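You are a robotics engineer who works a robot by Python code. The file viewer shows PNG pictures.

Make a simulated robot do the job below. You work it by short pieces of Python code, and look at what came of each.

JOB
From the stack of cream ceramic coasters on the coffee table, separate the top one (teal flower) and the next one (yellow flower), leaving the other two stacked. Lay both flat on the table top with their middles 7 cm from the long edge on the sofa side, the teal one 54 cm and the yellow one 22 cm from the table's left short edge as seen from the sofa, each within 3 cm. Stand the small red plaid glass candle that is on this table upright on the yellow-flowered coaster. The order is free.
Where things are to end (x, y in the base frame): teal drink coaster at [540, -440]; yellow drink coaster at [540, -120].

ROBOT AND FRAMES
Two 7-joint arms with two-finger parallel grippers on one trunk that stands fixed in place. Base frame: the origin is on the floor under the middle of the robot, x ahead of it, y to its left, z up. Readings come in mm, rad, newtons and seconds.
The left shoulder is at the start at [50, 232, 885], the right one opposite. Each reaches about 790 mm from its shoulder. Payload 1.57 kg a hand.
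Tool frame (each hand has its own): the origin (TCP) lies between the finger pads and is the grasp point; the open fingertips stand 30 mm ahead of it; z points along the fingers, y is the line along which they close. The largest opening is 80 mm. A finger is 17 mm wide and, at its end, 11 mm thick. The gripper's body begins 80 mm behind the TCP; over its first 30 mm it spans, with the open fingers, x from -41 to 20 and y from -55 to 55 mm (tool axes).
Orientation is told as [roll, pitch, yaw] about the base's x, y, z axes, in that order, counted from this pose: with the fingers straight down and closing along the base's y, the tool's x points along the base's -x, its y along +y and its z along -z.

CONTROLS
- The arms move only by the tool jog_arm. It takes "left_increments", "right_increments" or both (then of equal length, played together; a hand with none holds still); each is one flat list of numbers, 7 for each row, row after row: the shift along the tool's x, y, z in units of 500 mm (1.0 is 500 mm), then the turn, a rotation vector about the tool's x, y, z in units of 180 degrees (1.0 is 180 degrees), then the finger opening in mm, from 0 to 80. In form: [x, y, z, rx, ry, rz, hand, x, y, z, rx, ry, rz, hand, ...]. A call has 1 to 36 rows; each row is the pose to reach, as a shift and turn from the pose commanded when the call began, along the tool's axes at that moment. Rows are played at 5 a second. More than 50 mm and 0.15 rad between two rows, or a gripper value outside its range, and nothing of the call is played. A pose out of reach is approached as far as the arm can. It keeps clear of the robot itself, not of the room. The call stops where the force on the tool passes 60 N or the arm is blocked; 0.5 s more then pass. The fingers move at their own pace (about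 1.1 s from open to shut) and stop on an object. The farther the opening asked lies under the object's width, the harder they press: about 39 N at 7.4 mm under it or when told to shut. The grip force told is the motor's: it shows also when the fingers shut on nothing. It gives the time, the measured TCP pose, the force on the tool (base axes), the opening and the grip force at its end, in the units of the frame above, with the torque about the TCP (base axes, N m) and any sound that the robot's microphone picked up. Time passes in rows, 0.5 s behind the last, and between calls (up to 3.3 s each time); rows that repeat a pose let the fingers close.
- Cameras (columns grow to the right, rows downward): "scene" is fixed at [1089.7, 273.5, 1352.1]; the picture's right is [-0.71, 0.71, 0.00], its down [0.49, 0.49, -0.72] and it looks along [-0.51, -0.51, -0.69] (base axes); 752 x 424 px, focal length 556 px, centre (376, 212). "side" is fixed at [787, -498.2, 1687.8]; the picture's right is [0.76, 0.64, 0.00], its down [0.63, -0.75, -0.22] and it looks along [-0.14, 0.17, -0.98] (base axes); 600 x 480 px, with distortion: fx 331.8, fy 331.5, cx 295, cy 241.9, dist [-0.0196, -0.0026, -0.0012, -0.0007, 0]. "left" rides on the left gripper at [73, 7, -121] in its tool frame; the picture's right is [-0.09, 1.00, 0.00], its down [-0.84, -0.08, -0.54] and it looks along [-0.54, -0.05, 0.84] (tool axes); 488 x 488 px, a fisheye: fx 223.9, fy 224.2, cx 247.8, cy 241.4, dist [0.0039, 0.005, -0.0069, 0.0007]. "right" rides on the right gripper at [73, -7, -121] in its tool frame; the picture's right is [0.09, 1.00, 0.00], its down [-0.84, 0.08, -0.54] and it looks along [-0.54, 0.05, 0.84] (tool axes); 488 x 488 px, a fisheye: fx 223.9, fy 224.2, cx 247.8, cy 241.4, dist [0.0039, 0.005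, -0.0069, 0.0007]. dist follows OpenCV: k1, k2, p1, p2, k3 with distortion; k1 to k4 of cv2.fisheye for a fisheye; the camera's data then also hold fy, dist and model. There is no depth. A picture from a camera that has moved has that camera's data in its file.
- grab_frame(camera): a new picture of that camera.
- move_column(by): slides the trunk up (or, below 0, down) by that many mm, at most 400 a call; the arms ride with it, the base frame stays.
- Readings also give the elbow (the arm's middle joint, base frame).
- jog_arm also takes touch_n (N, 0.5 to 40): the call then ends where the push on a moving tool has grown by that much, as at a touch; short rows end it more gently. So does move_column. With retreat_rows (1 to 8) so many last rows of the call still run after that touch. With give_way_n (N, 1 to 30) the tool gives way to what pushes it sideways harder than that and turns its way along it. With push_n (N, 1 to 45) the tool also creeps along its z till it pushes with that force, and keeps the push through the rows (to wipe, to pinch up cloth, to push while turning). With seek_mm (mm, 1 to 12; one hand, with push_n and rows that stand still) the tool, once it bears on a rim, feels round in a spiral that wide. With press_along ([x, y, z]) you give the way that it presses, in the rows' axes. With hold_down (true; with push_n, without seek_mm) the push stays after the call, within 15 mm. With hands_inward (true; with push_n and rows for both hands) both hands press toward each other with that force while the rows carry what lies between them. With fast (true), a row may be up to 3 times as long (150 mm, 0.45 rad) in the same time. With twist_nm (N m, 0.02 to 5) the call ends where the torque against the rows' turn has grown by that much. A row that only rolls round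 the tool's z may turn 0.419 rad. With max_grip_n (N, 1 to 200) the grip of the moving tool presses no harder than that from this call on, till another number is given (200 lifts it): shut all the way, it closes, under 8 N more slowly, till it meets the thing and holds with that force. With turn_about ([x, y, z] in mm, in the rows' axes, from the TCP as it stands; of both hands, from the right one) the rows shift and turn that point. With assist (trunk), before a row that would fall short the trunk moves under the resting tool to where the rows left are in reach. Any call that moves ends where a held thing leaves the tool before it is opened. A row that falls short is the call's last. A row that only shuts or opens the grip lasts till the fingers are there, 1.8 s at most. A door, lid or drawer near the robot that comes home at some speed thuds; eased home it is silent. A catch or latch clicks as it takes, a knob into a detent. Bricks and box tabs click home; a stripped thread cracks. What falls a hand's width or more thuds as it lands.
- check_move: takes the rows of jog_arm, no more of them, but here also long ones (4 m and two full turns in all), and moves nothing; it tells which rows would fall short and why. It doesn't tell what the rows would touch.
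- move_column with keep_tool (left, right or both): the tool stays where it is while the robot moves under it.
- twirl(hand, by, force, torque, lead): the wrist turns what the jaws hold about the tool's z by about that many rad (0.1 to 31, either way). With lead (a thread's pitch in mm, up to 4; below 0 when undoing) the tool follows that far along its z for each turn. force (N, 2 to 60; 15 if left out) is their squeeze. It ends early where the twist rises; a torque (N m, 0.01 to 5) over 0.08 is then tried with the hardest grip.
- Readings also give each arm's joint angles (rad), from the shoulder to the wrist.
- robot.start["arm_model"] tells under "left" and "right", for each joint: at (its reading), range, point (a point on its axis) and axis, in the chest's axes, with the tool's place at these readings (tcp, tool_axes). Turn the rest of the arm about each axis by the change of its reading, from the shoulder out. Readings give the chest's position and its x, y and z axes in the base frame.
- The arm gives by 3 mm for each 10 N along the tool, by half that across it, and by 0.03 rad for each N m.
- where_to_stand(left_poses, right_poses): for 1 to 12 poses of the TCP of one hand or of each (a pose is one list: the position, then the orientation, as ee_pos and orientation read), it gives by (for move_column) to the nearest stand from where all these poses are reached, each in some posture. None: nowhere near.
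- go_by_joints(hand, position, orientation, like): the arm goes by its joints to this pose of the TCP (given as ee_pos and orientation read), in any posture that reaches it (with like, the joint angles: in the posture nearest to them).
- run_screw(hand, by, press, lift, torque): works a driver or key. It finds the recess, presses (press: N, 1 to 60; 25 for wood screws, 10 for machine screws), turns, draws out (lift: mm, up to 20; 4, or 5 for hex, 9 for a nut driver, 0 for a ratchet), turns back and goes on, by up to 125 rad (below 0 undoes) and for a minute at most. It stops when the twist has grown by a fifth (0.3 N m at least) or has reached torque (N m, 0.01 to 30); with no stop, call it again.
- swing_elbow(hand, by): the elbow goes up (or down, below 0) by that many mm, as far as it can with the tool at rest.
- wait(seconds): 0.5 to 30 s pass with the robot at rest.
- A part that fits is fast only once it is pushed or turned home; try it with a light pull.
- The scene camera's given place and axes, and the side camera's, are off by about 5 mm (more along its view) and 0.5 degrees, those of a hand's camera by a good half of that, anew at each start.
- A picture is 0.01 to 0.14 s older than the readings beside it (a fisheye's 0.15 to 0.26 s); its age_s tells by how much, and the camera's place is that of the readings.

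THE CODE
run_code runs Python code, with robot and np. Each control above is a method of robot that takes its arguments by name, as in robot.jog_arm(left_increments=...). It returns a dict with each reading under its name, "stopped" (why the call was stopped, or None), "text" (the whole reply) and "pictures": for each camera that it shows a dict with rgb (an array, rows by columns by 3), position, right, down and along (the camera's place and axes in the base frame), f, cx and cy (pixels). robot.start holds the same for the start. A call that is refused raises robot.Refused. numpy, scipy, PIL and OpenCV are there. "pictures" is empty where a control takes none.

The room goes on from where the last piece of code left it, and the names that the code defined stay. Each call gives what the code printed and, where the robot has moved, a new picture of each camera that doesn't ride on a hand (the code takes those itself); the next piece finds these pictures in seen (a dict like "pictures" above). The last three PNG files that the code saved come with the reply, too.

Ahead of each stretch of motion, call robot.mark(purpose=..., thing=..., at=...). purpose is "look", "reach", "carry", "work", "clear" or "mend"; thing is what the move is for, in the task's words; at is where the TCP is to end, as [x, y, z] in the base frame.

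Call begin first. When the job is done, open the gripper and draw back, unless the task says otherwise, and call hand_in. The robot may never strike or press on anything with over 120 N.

Request:
begin()

```text
The code runs in /workdir/runs/start0.
time: 0.0
left_ee_pos: [347.5, 5.8, 770.8]
left_orientation: [0.0, 0.0, 0.0]
left_contact_force: [-0.3, 0.7, -0.9]
left_ft_torque: [0.0, 0.02, 0.02]
left_gripper_width: 79.9
left_grasp_force: 0.1
left_joint angles: [1.454, 0.173, -1.126, 1.827, 1.564, -2.011, 1.628]
left_elbow: [340.7, 263.2, 859.8]
right_ee_pos: [354.0, -446.0, 786.2]
right_orientation: [-0.002, 0.0, -0.001]
right_contact_force: [-0.9, 0.2, -0.5]
right_ft_torque: [0.01, -0.04, -0.03]
right_gripper_width: 80.1
right_grasp_force: 0.0
right_joint angles: [1.121, 1.421, -0.688, 1.82, 1.614, -2.011, 0.379]
right_elbow: [104.9, -523.3, 874.4]
trunk travel left (down, up): [-53.0, 389.0]
chest position: [0.0, 0.5, 884.9]
chest axes: [[1.0, 0.0, 0.0], [0.0, 1.0, 0.0], [0.0, 0.0, 1.0]]
at 0 s; pictures: scene, side
```

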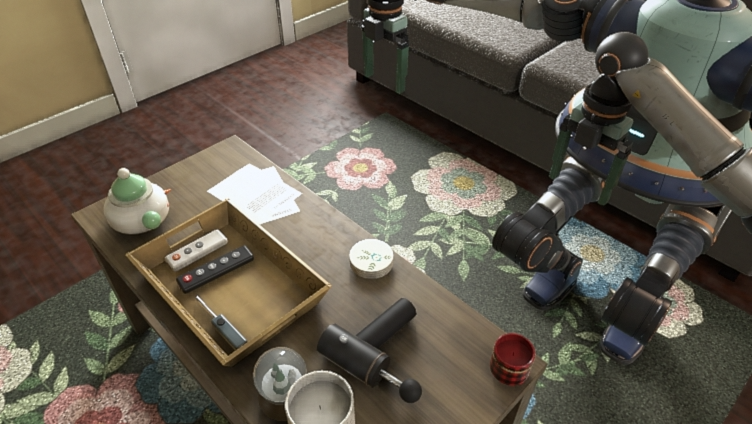

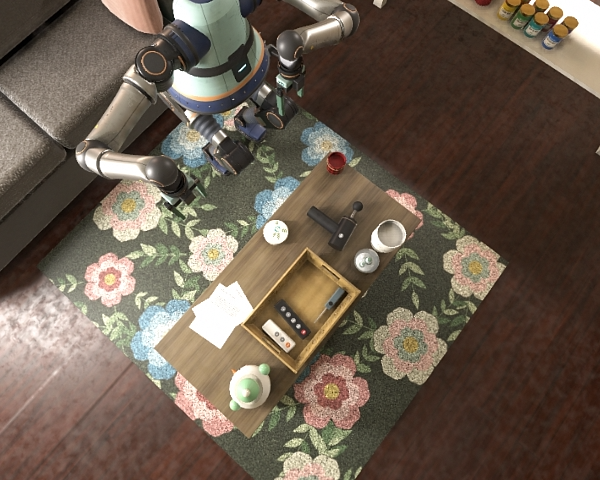

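```python
import numpy as np, cv2
from PIL import Image
print(robot.start.keys())
print(robot.start['text'])
P=robot.start['pictures']
for k,v in P.items():
    print(k,{a:b for a,b in v.items() if a!='rgb'})
print(robot.start['arm_model'])
def crop(img,x0,y0,x1,y1,s,name):
    im=Image.fromarray(img[y0:y1,x0:x1]).resize(((x1-x0)*s,(y1-y0)*s),Image.BICUBIC); im.save(name)
crop(P['scene']['rgb'],300,200,570,424,4,'a.png')
crop(P['side']['rgb'],150,130,430,440,4,'b.png')
```

```text
dict_keys(['stopped', 'text', 'time', 'left_ee_pos', 'left_orientation', 'left_contact_force', 'left_ft_torque', 'left_gripper_width', 'left_grasp_force', 'left_joint angles', 'left_elbow', 'right_ee_pos', 'right_orientation', 'right_contact_force', 'right_ft_torque', 'right_gripper_width', 'right_grasp_force', 'right_joint angles', 'right_elbow', 'trunk travel left (down, up)', 'chest position', 'chest axes', 'pictures', 'arm_model'])
time: 0.0
left_ee_pos: [347.5, 5.8, 770.8]
left_orientation: [0.0, 0.0, 0.0]
left_contact_force: [-0.3, 0.7, -0.9]
left_ft_torque: [0.0, 0.02, 0.02]
left_gripper_width: 79.9
left_grasp_force: 0.1
left_joint angles: [1.454, 0.173, -1.126, 1.827, 1.564, -2.011, 1.628]
left_elbow: [340.7, 263.2, 859.8]
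right_ee_pos: [354.0, -446.0, 786.2]
right_orientation: [-0.002, 0.0, -0.001]
right_contact_force: [-0.9, 0.2, -0.5]
right_ft_torque: [0.01, -0.04, -0.03]
right_gripper_width: 80.1
right_grasp_force: 0.0
right_joint angles: [1.121, 1.421, -0.688, 1.82, 1.614, -2.011, 0.379]
right_elbow: [104.9, -523.3, 874.4]
trunk travel left (down, up): [-53.0, 389.0]
chest position: [0.0, 0.5, 884.9]
chest axes: [[1.0, 0.0, 0.0], [0.0, 1.0, 0.0], [0.0, 0.0, 1.0]]
scene {'position': array([1089.7,  273.5, 1352.1]), 'right': array([-0.7051,  0.7092,  0.    ]), 'down': array([ 0.4885,  0.4856, -0.725 ]), 'along': array([-0.5141, -0.5111, -0.6888]), 'f': 555.5, 'cx': 376.0, 'cy': 212.0, 'age_s': 0.024}
right {'position': array([ 281.6, -451.4,  906.6]), 'right': array([-9.340e-02,  9.957e-01, -9.000e-04]), 'down': array([0.8365, 0.079 , 0.5424]), 'along': array([ 0.5401,  0.0499, -0.8402]), 'f': 223.9, 'cx': 247.8, 'cy': 241.4, 'fy': 224.2, 'dist': array([ 0.0039,  0.005 , -0.0069,  0.0007]), 'model': 'fisheye', 'age_s': 0.247}
left {'position': array([274.8,  12.3, 891.3]), 'right': array([ 9.410e-02,  9.956e-01, -4.000e-04]), 'down': array([ 0.8372, -0.0789,  0.5412]), 'along': array([ 0.5387, -0.0513, -0.8409]), 'f': 223.9, 'cx': 247.8, 'cy': 241.4, 'fy': 224.2, 'dist': array([ 0.0039,  0.005 , -0.0069,  0.0007]), 'model': 'fisheye', 'age_s': 0.212}
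side {'position': array([ 787. , -498.2, 1687.8]), 'right': array([0.7646, 0.6446, 0.    ]), 'down': array([ 0.6294, -0.7465, -0.2158]), 'along': array([-0.1391,  0.165 , -0.9764]), 'f': 331.8, 'cx': 295.0, 'cy': 241.9, 'fy': 331.5, 'dist': array([-0.0196, -0.0026, -0.0012, -0.0007,  0.    ]), 'model': 'radial', 'age_s': 0.048}
{'left': {'at': [1.45456, 0.17279, -1.12574, 1.82788, 1.56399, -2.0101, 1.62769], 'range': [[-1.15192, 2.96706], [-0.40143, 2.56563], [-2.56563, 2.56563], [0.03491, 2.51327], [-2.86234, 2.86234], [-2.00713, 2.00713], [-3.00197, 3.00197]], 'point': [[50.0, 167.7, 0.0], [50.0, 232.1, 0.0], [136.4, 247.3, -10.1], [342.2, 264.9, -25.4], [357.5, 181.3, 13.2], [347.6, 6.2, 95.6], [347.5, 6.2, 40.6]], 'axis': [[0.0, -1.0, 0.0], [0.1159, 0.0, 0.9933], [-0.9785, -0.1719, 0.1142], [-0.0311, -0.4241, -0.9051], [0.0514, 0.9037, -0.4252], [-0.9984, 0.0568, 0.0001], [0.0001, -0.0001, 1.0]], 'slides': [False, False, False, False, False, False, False], 'tcp': [347.5, 6.2, -114.4], 'tool_axes': [[-1.0, 0.0, 0.0001], [0.0, 1.0, 0.0001], [-0.0001, 0.0001, -1.0]]}, 'right': {'at': [1.12015, 1.4207, -0.68818, 1.81968, 1.61408, -2.0101, 0.37839], 'range': [[-1.15192, 2.96706], [-0.40143, 2.56563], [-2.56563, 2.56563], [0.03491, 2.51327], [-2.86234, 2.86234], [-2.00713, 2.00713], [-3.00197, 3.00197]], 'point': [[50.0, -167.7, 0.0], [50.0, -232.1, 0.0], [61.9, -319.4, -5.8], [107.7, -521.4, -10.8], [191.4, -509.5, 28.8], [354.4, -444.4, 111.1], [354.4, -444.5, 56.1]], 'axis': [[0.0, -1.0, 0.0], [-0.4356, 0.0, -0.9001], [0.1347, -0.9887, -0.0652], [-0.4108, -0.1156, 0.9044], [0.8407, 0.3357, 0.4248], [0.3702, -0.929, 0.0015], [0.0001, -0.0016, -1.0]], 'slides': [False, False, False, False, False, False, False], 'tcp': [354.4, -444.7, -98.9], 'tool_axes': [[-1.0, -0.0008,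 -0.0001], [-0.0008, 1.0, -0.0016], [0.0001, -0.0016, -1.0]]}}
at 0 s; pictures: a.png, b.png
```

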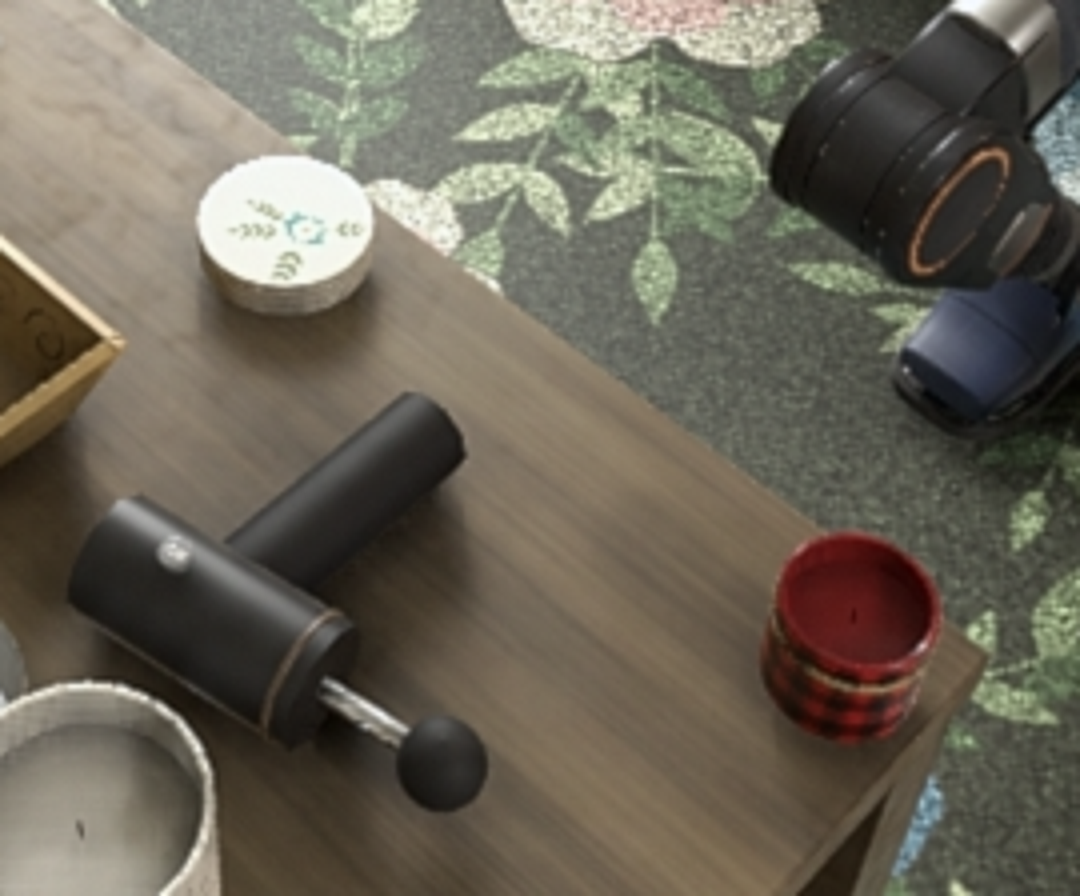

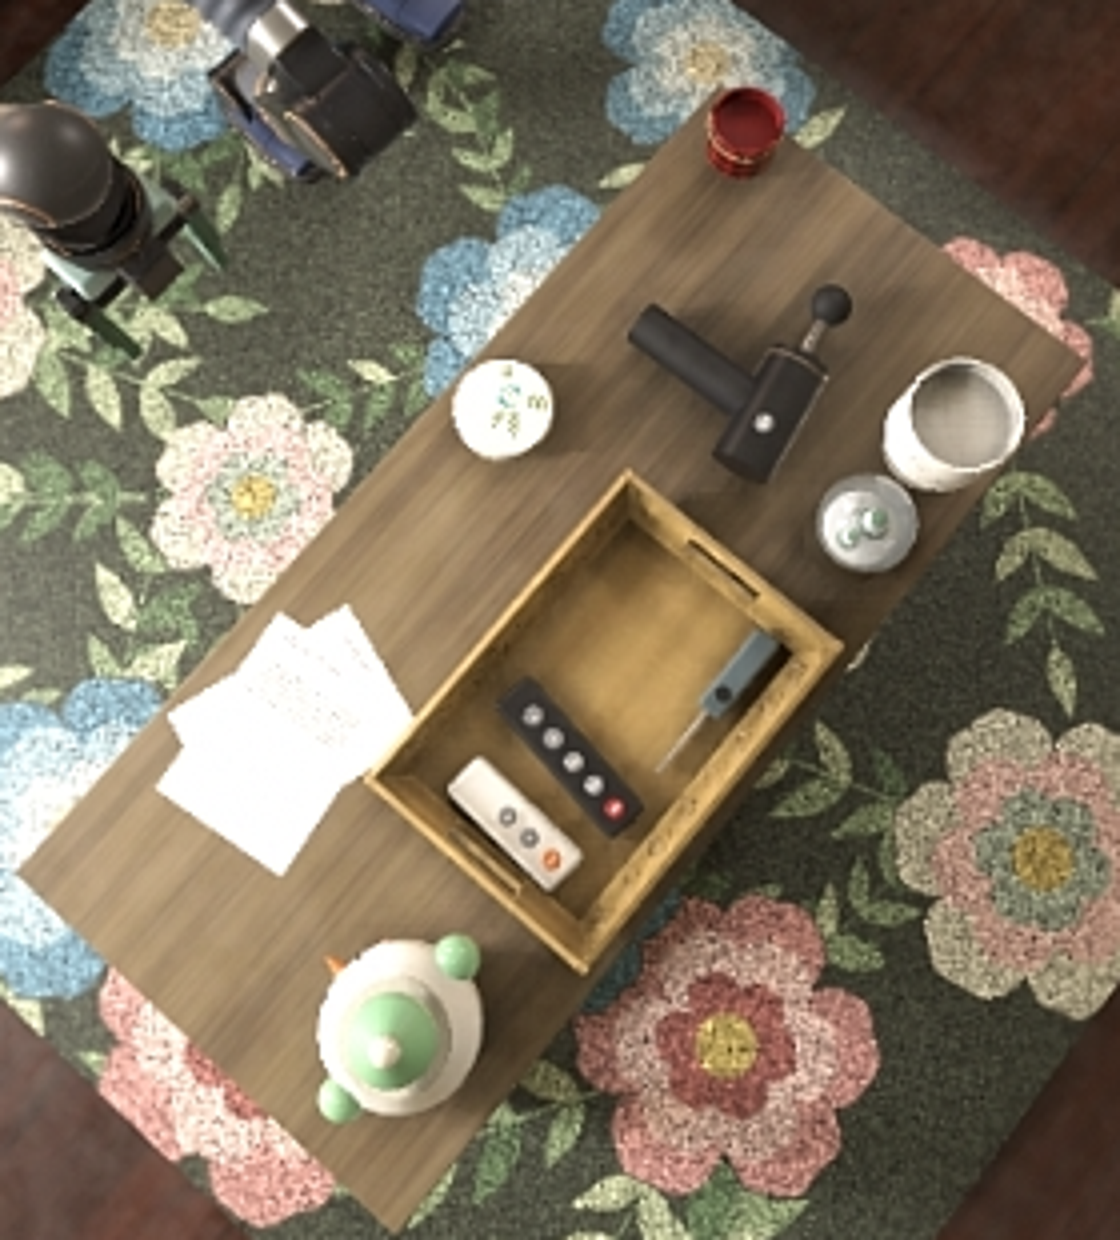

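```python
def ray(c,u,v):
    K=np.array([[c['f'],0,c['cx']],[0,c.get('fy',c['f']),c['cy']],[0,0,1.]])
    p=np.array([[[u,v]]],float)
    m=c.get('model')
    if m=='fisheye': x,y=cv2.fisheye.undistortPoints(p,K,np.array(c['dist'],float))[0,0]
    elif m=='radial': x,y=cv2.undistortPoints(p,K,np.array(c['dist'],float))[0,0]
    else: x,y=(u-c['cx'])/c['f'],(v-c['cy'])/c['f']
    d=x*np.array(c['right'])+y*np.array(c['down'])+np.array(c['along'])
    return np.array(c['position'],float),d/np.linalg.norm(d)
def onz(c,u,v,z):
    o,d=ray(c,u,v); return o+d*(z-o[2])/d[2]
def proj(c,p):
    p=np.atleast_2d(np.array(p,float))-c['position']
    q=np.stack([p@c['right'],p@c['down'],p@c['along']],1)
    K=np.array([[c['f'],0,c['cx']],[0,c.get('fy',c['f']),c['cy']],[0,0,1.]])
    m=c.get('model')
    if m=='fisheye':
        r=np.hypot(q[:,0],q[:,1]); th=np.arctan2(r,q[:,2]); k=c['dist']
        td=th*(1+k[0]*th**2+k[1]*th**4+k[2]*th**6+k[3]*th**8)
        return np.stack([K[0,0]*td*q[:,0]/r+K[0,2],K[1,1]*td*q[:,1]/r+K[1,2]],1)
    D=np.array(c['dist'],float) if m=='radial' else np.zeros(5)
    return cv2.projectPoints(q,np.zeros(3),np.zeros(3),K,D)[0][:,0]
def tri(*obs):
    A=np.zeros((3,3));b=np.zeros(3);R=[ray(*o) for o in obs]
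    for o,d in R:
        M=np.eye(3)-np.outer(d,d);A+=M;b+=M@o
    p=np.linalg.solve(A,b)
    return p.round(1),[round(float(np.linalg.norm(np.cross(p-o,d))),1) for o,d in R]
S,D=P['scene'],P['side']
print('corner near right',tri((S,235,135),(D,154.5,348)))
print('corner far right',tri((S,72,214),(D,249,437.5)))
print('corner near left',tri((S,546,364),(D,331,151)))
print('coaster top',tri((S,371,254.5),(D,275.5,231.5)))
print('candle top',tri((S,514,350),(D,336.3,160)))
Image.fromarray(P['left']['rgb']).resize((976,976),Image.BICUBIC).save('l.png')
Image.fromarray(P['right']['rgb']).resize((976,976),Image.BICUBIC).save('r.png')
crop(S['rgb'],340,230,405,290,14,'a.png')
```

```text
corner near right (array([ 465.8, -916.2,  430.9]), [7.1, 7.1])
corner far right (array([ 927.7, -913.9,  439.6]), [5.4, 5.4])
corner near left (array([472.3, 105.6, 431.2]), [1.5, 1.5])
coaster top (array([ 525.8, -305.7,  455.8]), [2.5, 2.5])
candle top (array([527.3,  60.5, 489.9]), [1.1, 1.1])
at 0 s; pictures: l.png, r.png, a.png
```

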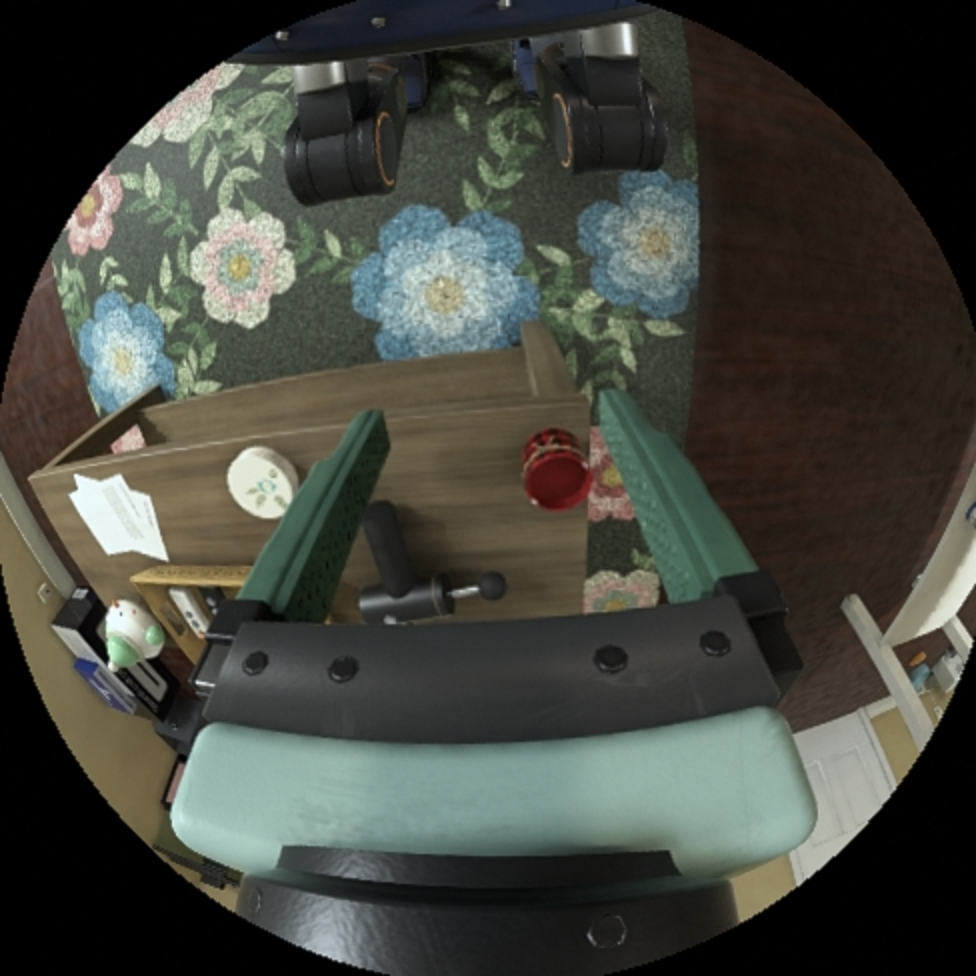

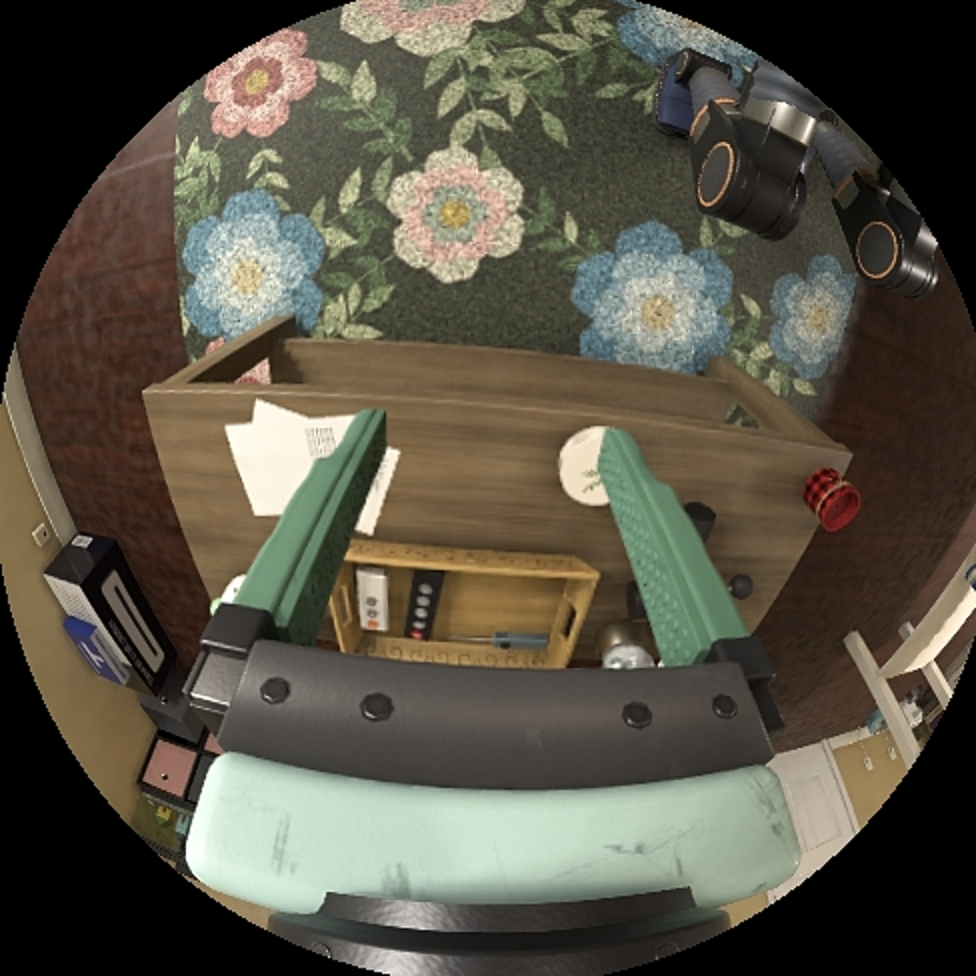

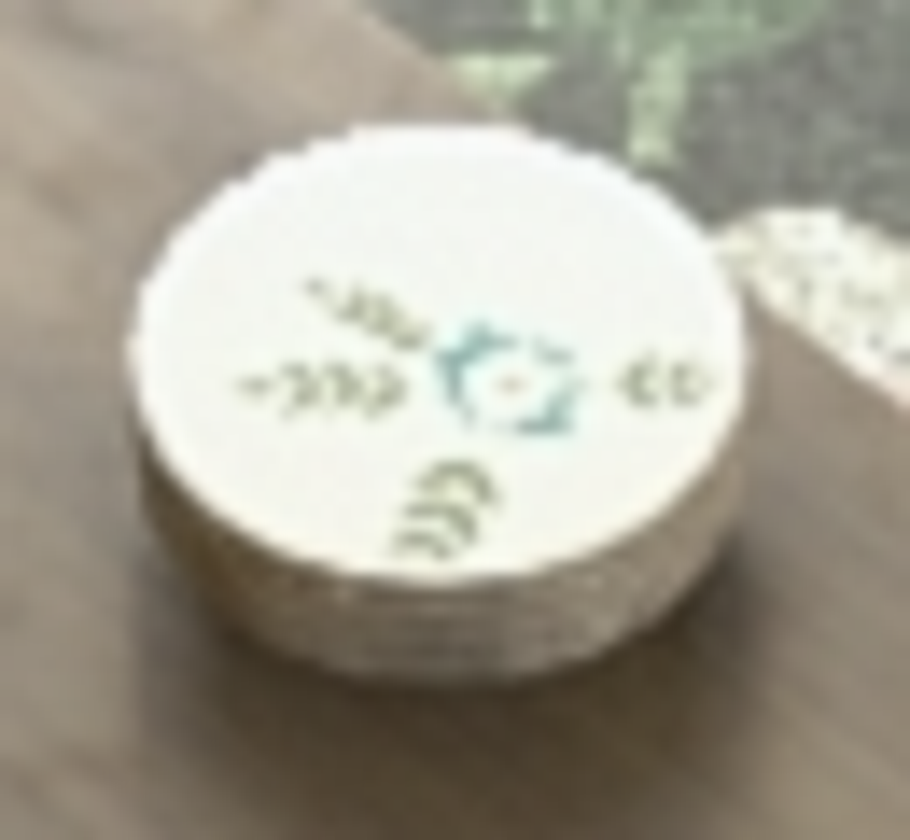

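```python
L0,R0=P['left'],P['right']
def gridcrop(img,x0,y0,x1,y1,s,step=10,pts=None,gain=1.0):
    im=np.array(Image.fromarray(img[y0:y1,x0:x1]).resize(((x1-x0)*s,(y1-y0)*s),Image.BICUBIC)).copy()
    if gain!=1: im=(255*(im/255.)**(1/gain)).astype(np.uint8)
    for x in range((x0//step+1)*step,x1,step):
        X=int((x-x0+.5)*s); cv2.line(im,(X,0),(X,8),(255,255,0),1); cv2.putText(im,str(x),(X-12,20),0,0.38,(255,255,0),1)
    for y in range((y0//step+1)*step,y1,step):
        Y=int((y-y0+.5)*s); cv2.line(im,(0,Y),(8,Y),(255,255,0),1); cv2.putText(im,str(y),(10,Y+4),0,0.38,(255,255,0),1)
    if pts is not None:
        for p in pts:
            cv2.circle(im,(int(round((p[0]-x0+.5)*s)),int(round((p[1]-y0+.5)*s))),1,(0,255,255),-1)
    return im
def save(ims,name):
    h=max(i.shape[0] for i in ims)
    Image.fromarray(np.hstack([np.pad(i,((0,h-i.shape[0]),(0,4),(0,0))) for i in ims])).save(name)
def circ(c,r,n=48):
    a=np.linspace(0,2*np.pi,n,endpoint=False); return np.stack([c[0]+r*np.cos(a),c[1]+r*np.sin(a),np.full(n,c[2])],1)
print('coaster dia scene',np.linalg.norm(onz(S,340+130/14-.5,255,457)-onz(S,340+748/14-.5,255,457)))
print('knee R',tri((S,520,238),(D,236,157)), tri((L0,170,75),(R0,372,90)))
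print('knee L',tri((L0,305,62),(R0,447,125)))
print('gun handle end',tri((S,408,305),(D,310,210),(L0,190,254)))
save([gridcrop(S['rgb'],484,325,550,395,8),gridcrop(L0['rgb'],250,195,305,262,8),gridcrop(R0['rgb'],392,215,440,275,8)],'a.png')
save([gridcrop(L0['rgb'],105,215,160,268,10),gridcrop(R0['rgb'],270,200,325,260,10)],'b.png')
```

```text
coaster dia scene 95.49185067933601
knee R (array([ 154.5, -148.1,  350.7]), [1.1, 1.1]) (array([ 156.4, -153.3,  359.4]), [3.2, 3.2])
knee L (array([155.5, 152.9, 351.4]), [0.9, 0.9])
gun handle end (array([ 572.7, -155.7,  461.9]), [3.2, 2.8, 1.0])
at 0 s; pictures: a.png, b.png
```

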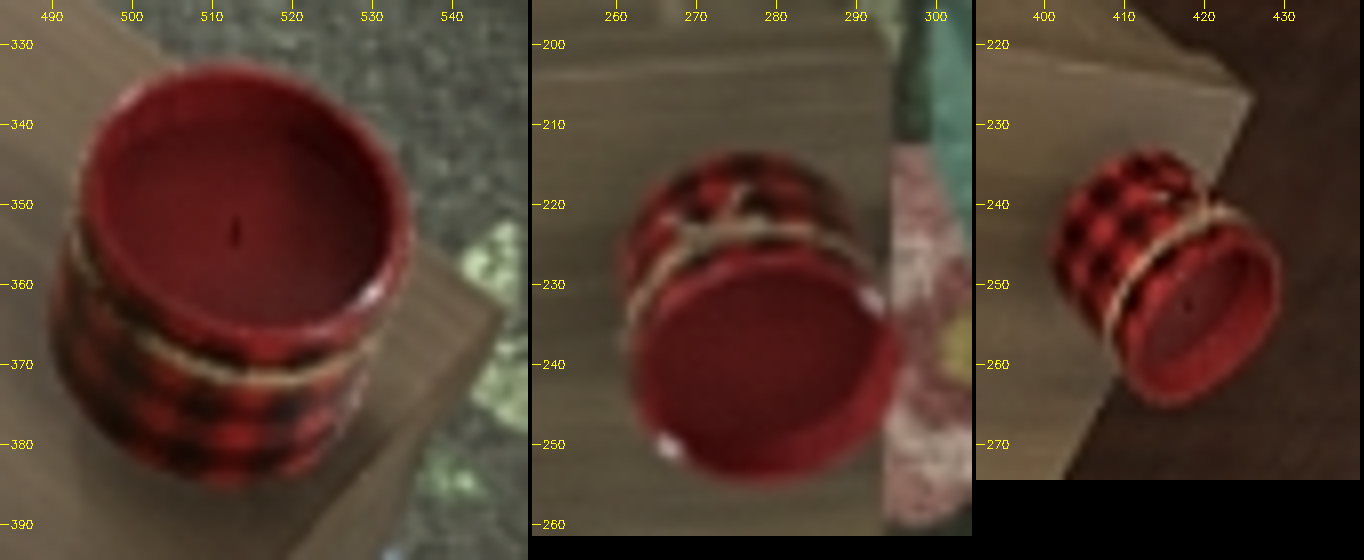

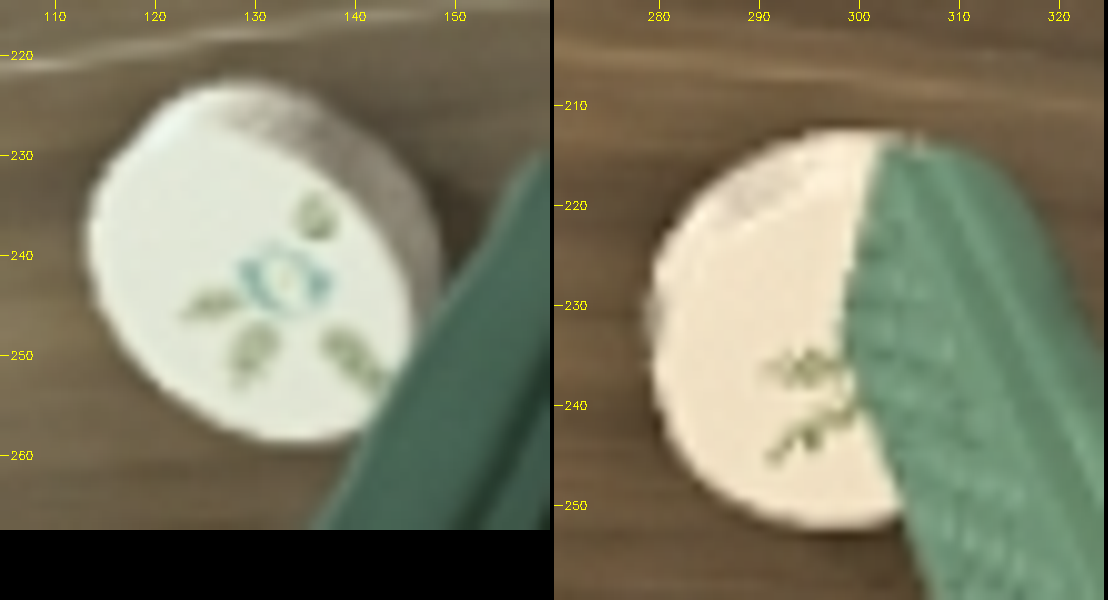

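```python
from scipy.spatial.transform import Rotation as Rot, Slerp
from scipy.optimize import least_squares
def rect(c,z,x0,x1,y0,y1,res):
    xs=np.arange(x1,x0,-res); ys=np.arange(y1,y0,-res)
    X,Y=np.meshgrid(xs,ys,indexing='ij')
    uv=proj(c,np.stack([X.ravel(),Y.ravel(),np.full(X.size,z)],1)).reshape(*X.shape,2).astype(np.float32)
    return cv2.remap(c['rgb'],uv[...,0],uv[...,1],cv2.INTER_CUBIC),xs,ys
ims=[rect(c,5,-300,1200,-1200,500,4)[0] for c in (S,D,L0,R0)]
Image.fromarray(np.vstack([np.hstack(ims[:2]),np.hstack(ims[2:])])).resize((1275,1125)).save('a.png')
ims=[rect(c,430,420,800,-700,150,1.25)[0] for c in (S,D,L0,R0)]
Image.fromarray(np.vstack([np.hstack(ims[:2]),np.hstack(ims[2:])])).save('b.png')
```

```text
at 0 s; pictures: a.png, b.png
```

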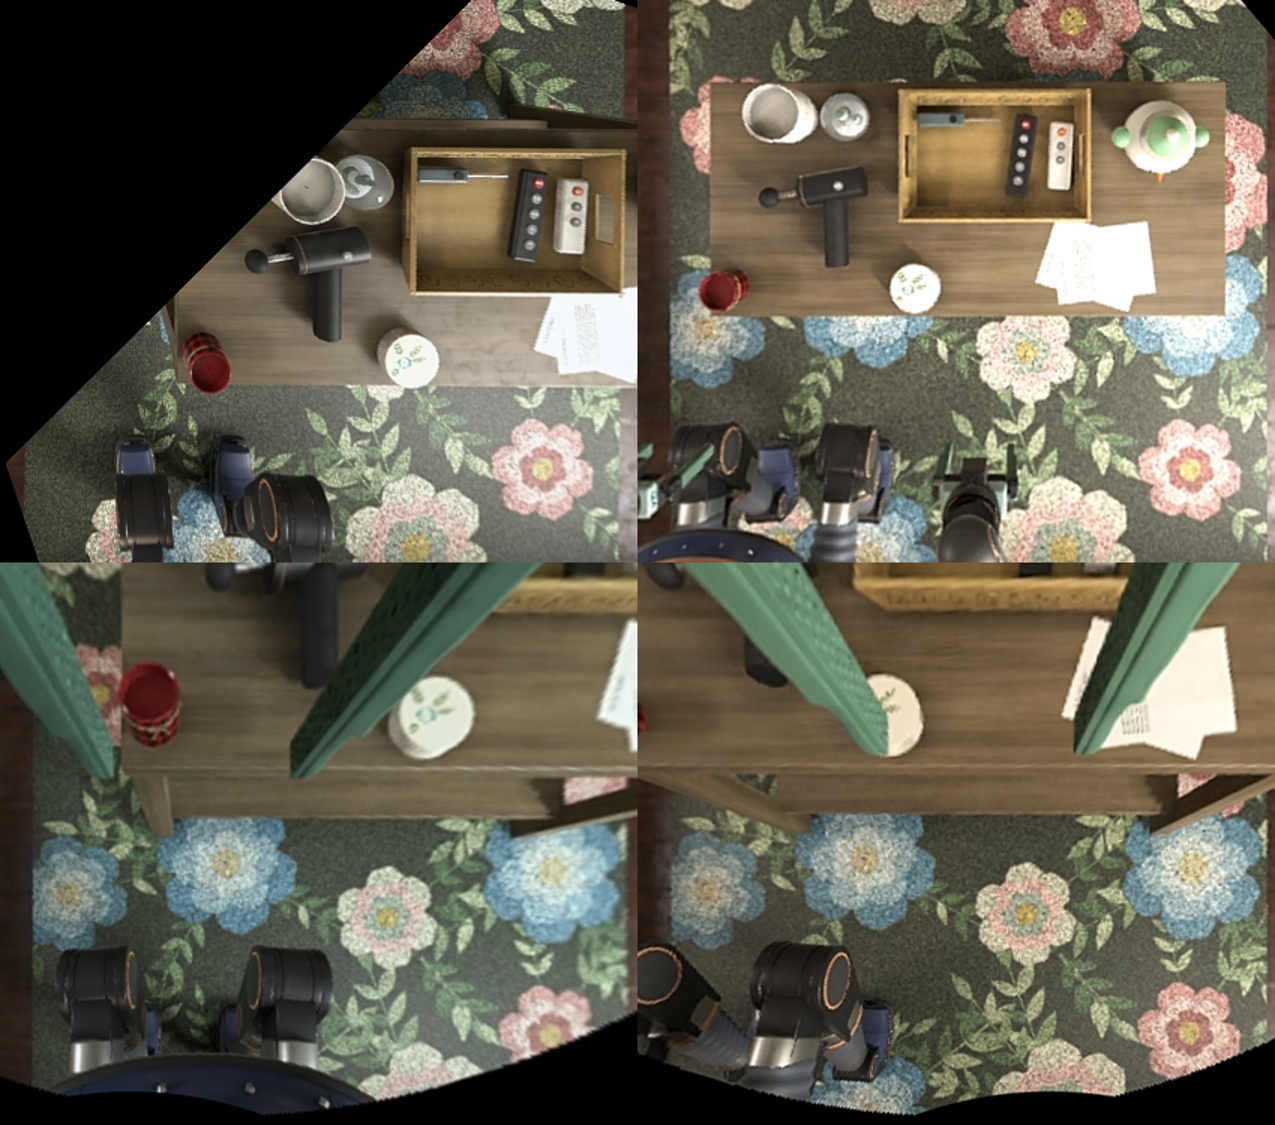

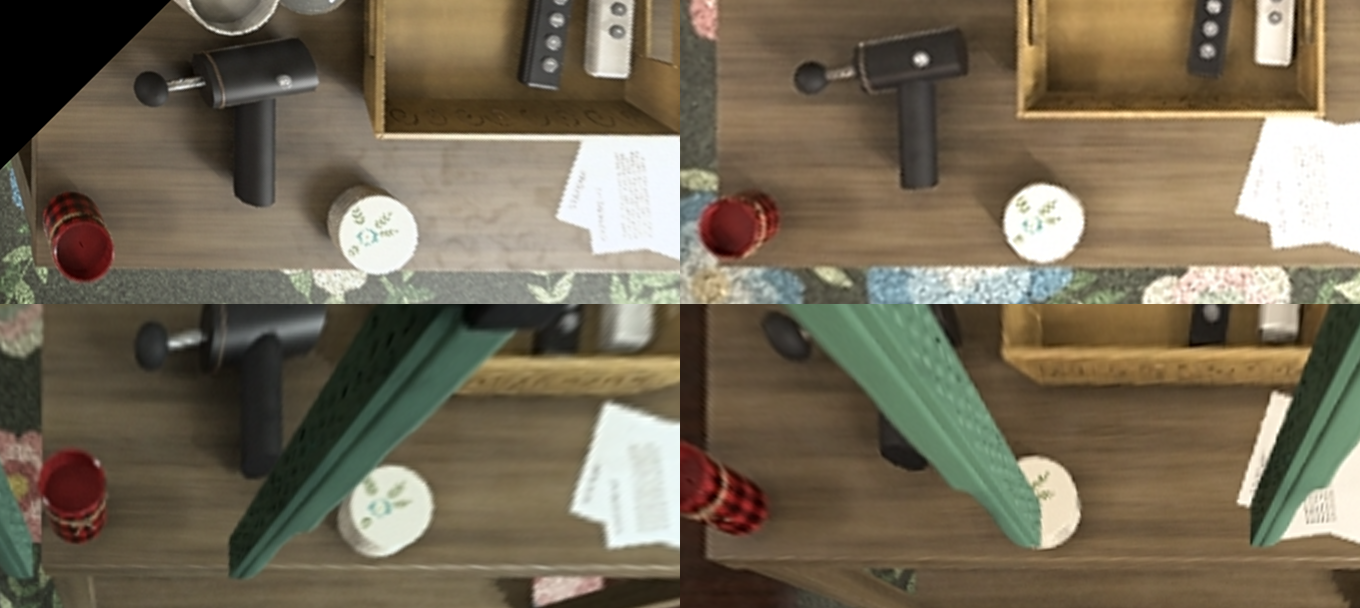

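```python
def gray(im): 
    g=cv2.GaussianBlur(im.astype(np.float32),(0,0),1.0); return g
def plane_matches(cref,cams,z,box,res,half=14,sr=8,step=14,thr=0.85):
    A,xs,ys=rect(cref,z,*box,res); A=gray(A)
    Bs=[gray(rect(c,z,*box,res)[0]) for c in cams]
    out=[]
    for i in range(half+sr,A.shape[0]-half-sr,step):
        for j in range(half+sr,A.shape[1]-half-sr,step):
            T=A[i-half:i+half+1,j-half:j+half+1]
            if T.mean(2).std()<8 or T.mean(2).min()<3: continue
            ob={}
            for k,B in enumerate(Bs):
                W=B[i-half-sr:i+half+sr+1,j-half-sr:j+half+sr+1]
                M=cv2.matchTemplate(W,T,cv2.TM_CCOEFF_NORMED)
                a,b=np.unravel_index(M.argmax(),M.shape)
                if M[a,b]<thr or a in(0,2*sr) or b in (0,2*sr): continue
                ca=M[a-1,b]-2*M[a,b]+M[a+1,b]; cb=M[a,b-1]-2*M[a,b]+M[a,b+1]
                if max(ca,cb)>-0.015: continue
                da=a-sr+0.5*(M[a-1,b]-M[a+1,b])/ca; db=b-sr+0.5*(M[a,b-1]-M[a,b+1])/cb
                ob[k]=proj(cams[k],[xs[i]-da*res,ys[j]-db*res,z])[0]
            if ob: out.append((np.array([xs[i],ys[j]],float),proj(cref,[xs[i],ys[j],z])[0],ob))
    return out
M=plane_matches(D,[S,L0,R0],5,(-300,1400,-1250,350),4)
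print(len(M),[sum(k in m[2] for m in M) for k in range(3)])
def adj(c,p):
    # correction in the camera's own axes
    B=np.stack([c['right'],c['down'],c['along']],1)
    B2=B@Rot.from_rotvec(p[3:6]).as_matrix()
    d=dict(c); d['position']=c['position']+B@p[:3]; d['right'],d['down'],d['along']=B2.T
    return d
save([gridcrop(S['rgb'],195,125,310,235,6),gridcrop(D['rgb'],148,272,262,356,6)],'a.png')
save([gridcrop(R0['rgb'],65,185,210,275,6),gridcrop(L0['rgb'],8,225,92,300,6)],'b.png')
```

```text
209 [103, 131, 152]
at 0 s; pictures: a.png, b.png
```

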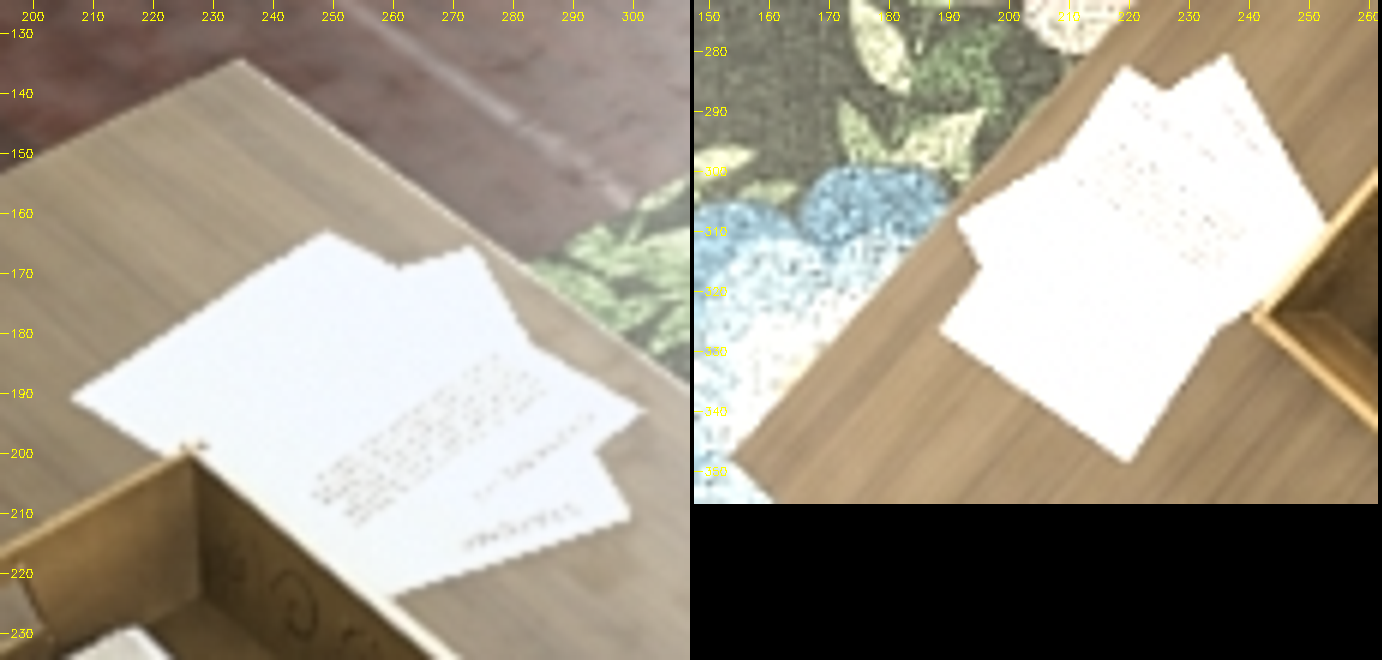

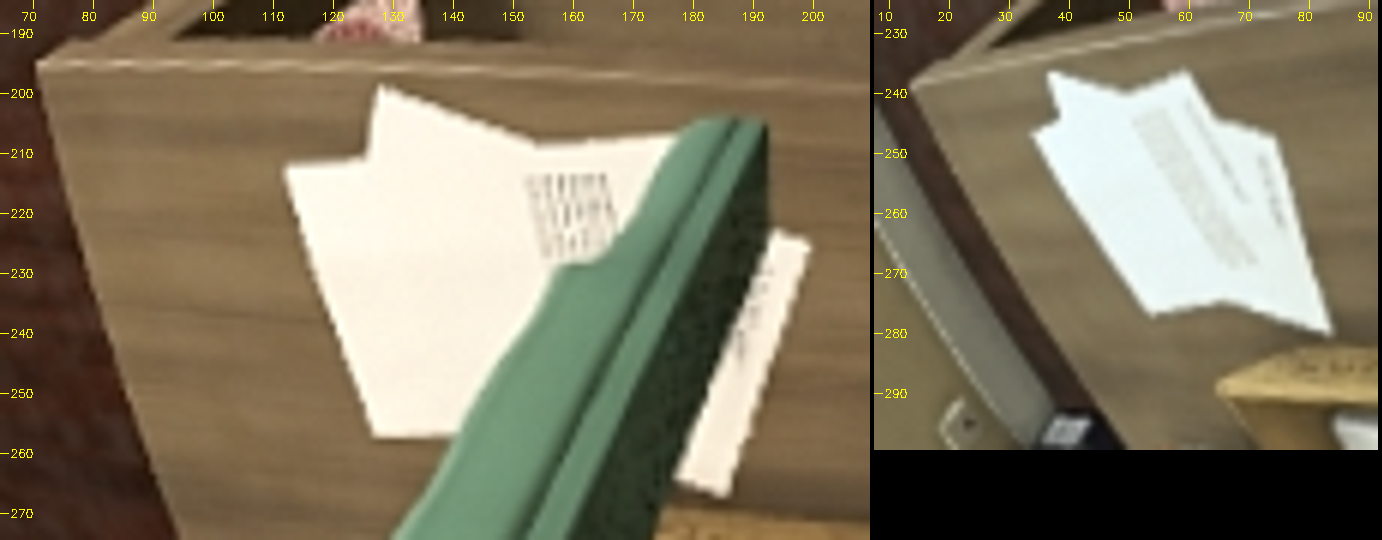

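```python
cams0=dict(S=S,D=D,L=L0,R=R0)
tab=[dict(S=(234.5,134),D=(153,347.5),R=(70.5,194.7),L=(13.5,238.5)),
 dict(S=(249,163),D=(188.5,326.2),R=(112,212.5),L=(33.7,247)),
 dict(S=(273,165.5),D=(191.5,308.2),R=(127.7,198.7),L=(36.3,236.3)),
 dict(S=(206.3,191),D=(219.7,348.5),R=(127,257.3),L=(54,277.2)),
 dict(S=(302,193),D=(219.3,282.5),L=(59.5,236.2)),
 dict(S=(299.7,211),D=(236.2,280.7),R=(199.6,224.7),L=(74.2,247.3)),
 dict(S=(546.5,364),R=(426.3,226.5),L=(293.5,200.5))]
names=['S','D','L','R']
def rays(c,uv):
    K=np.array([[c['f'],0,c['cx']],[0,c.get('fy',c['f']),c['cy']],[0,0,1.]])
    p=np.array(uv,float).reshape(-1,1,2); m=c.get('model')
    if m=='fisheye': xy=cv2.fisheye.undistortPoints(p,K,np.array(c['dist'],float))[:,0]
    else: xy=cv2.undistortPoints(p,K,np.array(c['dist'],float) if m else np.zeros(5))[:,0]
    d=xy[:,:1]*c['right']+xy[:,1:]*c['down']+c['along']; return d/np.linalg.norm(d,axis=1)[:,None]
def onzs(c,uv,z):
    d=rays(c,uv); return c['position']+d*((z-c['position'][2])/d[:,2])[:,None]
def res(x):
    C={n:adj(cams0[n],x[6*i:6*i+6]) for i,n in enumerate(names)}
    zc,zt=x[24:26]; r=[]
    for i,n in enumerate(names):
        s=np.array([4,4,7,.007,.007,.007])*(1 if n in 'SD' else .55); r+=list(x[6*i:6*i+6]/s)
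    r.append((zc-6)/4)
    for k,n in enumerate('SLR'):
        mm=[m for m in M if k in m[2]]
        p=onzs(C['D'],[m[1] for m in mm],zc)
        e=(proj(C[n],p)-np.array([m[2][k] for m in mm])).ravel()/0.4
        r+=list(np.sign(e)*np.sqrt(2*np.log1p(e*e/2)))
    for i,t in enumerate(tab):
        p=[x[26+2*i],x[27+2*i],zt+(0 if i in(0,6) else .7)]
        for n,uv in t.items(): r+=list((proj(C[n],p)[0]-uv)/0.5)
    r+=[(x[26]-470)/3,(x[38]-470)/3,(x[39]-100)/3]
    return np.array(r)
x0=np.r_[np.zeros(24),5,430,np.array([onz(S,*t['S'],430)[:2] for t in tab]).ravel()]
sol=least_squares(res,x0,x_scale=np.r_[np.tile([1,1,1,.002,.002,.002],4),np.ones(16)])
np.set_printoptions(precision=3,suppress=True,linewidth=160)
print(sol.x[:24].reshape(4,6),sol.x[24:],np.sqrt(np.mean(sol.fun**2)))
print('sd',np.sqrt(np.diag(np.linalg.inv(sol.jac.T@sol.jac)))[24:28])
COR={n:sol.x[6*i:6*i+6] for i,n in enumerate(names)}
C={n:adj(cams0[n],COR[n]) for n in names}
print('flower',tri((C['S'],340+512/14-.5,230+384/14-.5),(C['L'],133,242.5)))
print('candle top',tri((C['S'],514.3,349.7),(C['L'],278.6,240.7),(C['R'],419.7,253.8),(C['D'],336.3,160)))
```

```text
[[-0.161 -5.253  5.421  0.002 -0.004 -0.008]
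 [-0.318  1.733  5.228  0.004  0.001  0.001]
 [ 2.599  3.11  -2.248 -0.005  0.003 -0.   ]
 [-0.199 -2.532  0.871  0.001  0.006  0.001]] [   3.179  447.617  469.323 -908.54   516.87  -772.704  478.738 -719.279  656.142 -755.737  492.682 -584.941  536.881 -538.894  471.281   98.981] 0.39282869481936267
sd [2.788 2.002 1.863 2.849]
flower (array([ 526.5, -292.2,  472.8]), [0.1, 0.1])
candle top (array([530.6,  55.2, 508.1]), [0.9, 1.0, 0.4, 1.1])
at 0 s; pictures: none, as the robot has not moved
```

```python
from scipy.ndimage import map_coordinates
def edge_pts(c,ctr,r,angs,span=6,chan=None,sign=-1):
    g=c['rgb'].astype(float)
    g=g.mean(2) if chan is None else chan(g)
    out=[]
    rs=np.arange(r-span,r+span,0.1)
    for a in np.radians(angs):
        pts=np.stack([ctr[0]+rs*np.cos(a),ctr[1]+rs*np.sin(a),np.full(len(rs),ctr[2])],1)
        uv=proj(c,pts); v=map_coordinates(g,[uv[:,1],uv[:,0]],order=3)
        d=np.gradient(v)*sign; i=d.argmax(); out.append((*uv[i],d[i],rs[i]))
    return np.array(out)
def fitc(p,r=None):
    f=lambda x:np.hypot(p[:,0]-x[0],p[:,1]-x[1])-(r or x[2])
    s=least_squares(f,[*p[:,:2].mean(0),40],loss='soft_l1',f_scale=.4); return s.x,np.median(abs(s.fun))
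for n in 'SD':
    c0=onz(C[n],*{'S':(371,254.7),'D':(275.3,231.3)}[n],473)
    e=edge_pts(C[n],c0,47,np.arange(0,360,8)); print(n,fitc(onzs(C[n],e[:,:2],473)))
st=np.array([526,-303,473.]);cd=np.array([530.6,55.2,508.])
def cyl(c,ctr,r,z0): return proj(c,np.vstack([circ(ctr,r),circ([*ctr[:2],z0],r)]))
save([gridcrop(S['rgb'],340,230,405,290,8,pts=cyl(C['S'],st,46.5,447.6)),gridcrop(L0['rgb'],105,215,160,268,8,pts=cyl(C['L'],st,46.5,447.6)),gridcrop(R0['rgb'],270,200,325,260,8,pts=cyl(C['R'],st,46.5,447.6))],'b.png')
save([gridcrop(S['rgb'],484,325,550,395,8,pts=cyl(C['S'],cd,35,447.6)),gridcrop(L0['rgb'],250,195,305,262,8,pts=cyl(C['L'],cd,35,447.6)),gridcrop(R0['rgb'],392,215,440,275,8,pts=cyl(C['R'],cd,35,447.6))],'a.png')

R00=np.diag([-1.,1,-1])
def rpy2R(o): return Rot.from_euler('xyz',o).as_matrix()@R00
def R2rpy(R): return Rot.from_matrix(R@R00.T).as_euler('xyz')
def RH(pitch,yaw=0):
    # fingers close in the vertical plane, point along +x (turned by yaw), 'pitch' degrees below level; camera on the -y side
    Rh=np.array([[0,-1,0],[0,0,-1],[1,0,0.]]).T
    return Rot.from_euler('z',yaw,degrees=True).as_matrix()@Rot.from_euler('y',pitch,degrees=True).as_matrix()@Rh
last=robot.start
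CMD={h:(np.array(last[h+'_ee_pos'],float),rpy2R(last[h+'_orientation'])) for h in('left','right')}
def rows(h,poses):
    p0,Rr=CMD[h]; out=[]
    for p,R,g in poses:
        out+=list(Rr.T@(np.array(p)-p0)/500)+list(Rot.from_matrix(Rr.T@R).as_rotvec()/np.pi)+[float(g)]
    return [float(v) for v in out]
def tip(p,R,g): return (np.array(p,float)-30*R[:,2],R,g)
test=[tip([590,-303,520],RH(80),0),tip([590,-303,468],RH(80),0),tip([550,-303,468],RH(80),0),tip([540,-303,495],RH(70),0),tip([470,-303,500],RH(30),0),tip([425,-303,470],RH(0),0),tip([465,-303,470],RH(0),0),tip([465,-440,452],RH(0),0),tip([495,-440,452],RH(0),0),tip([465,-303,490],RH(0),0),tip([465,-200,490],RH(0),0),tip([465,-107,452],RH(0),0),tip([440,-107,452],RH(0),0)]
print(robot.check_move(right_increments=rows('right',test))['text'])
```

```text
S (array([ 529.35 , -305.133,   46.878]), np.float64(0.2760203350523369))
D (array([ 529.24 , -306.84 ,   47.412]), np.float64(0.3372135872352473))
right hand would fall short: row 11, 12, 13 (row 11: the arm would meet the robot's body; short by 32.0 mm and 0.0 rad; no clear posture reaches the last pose from here; with assist the robot looks for a place from which the rows are in reach)
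at 0 s; pictures: scene, side, b.png, a.png
```

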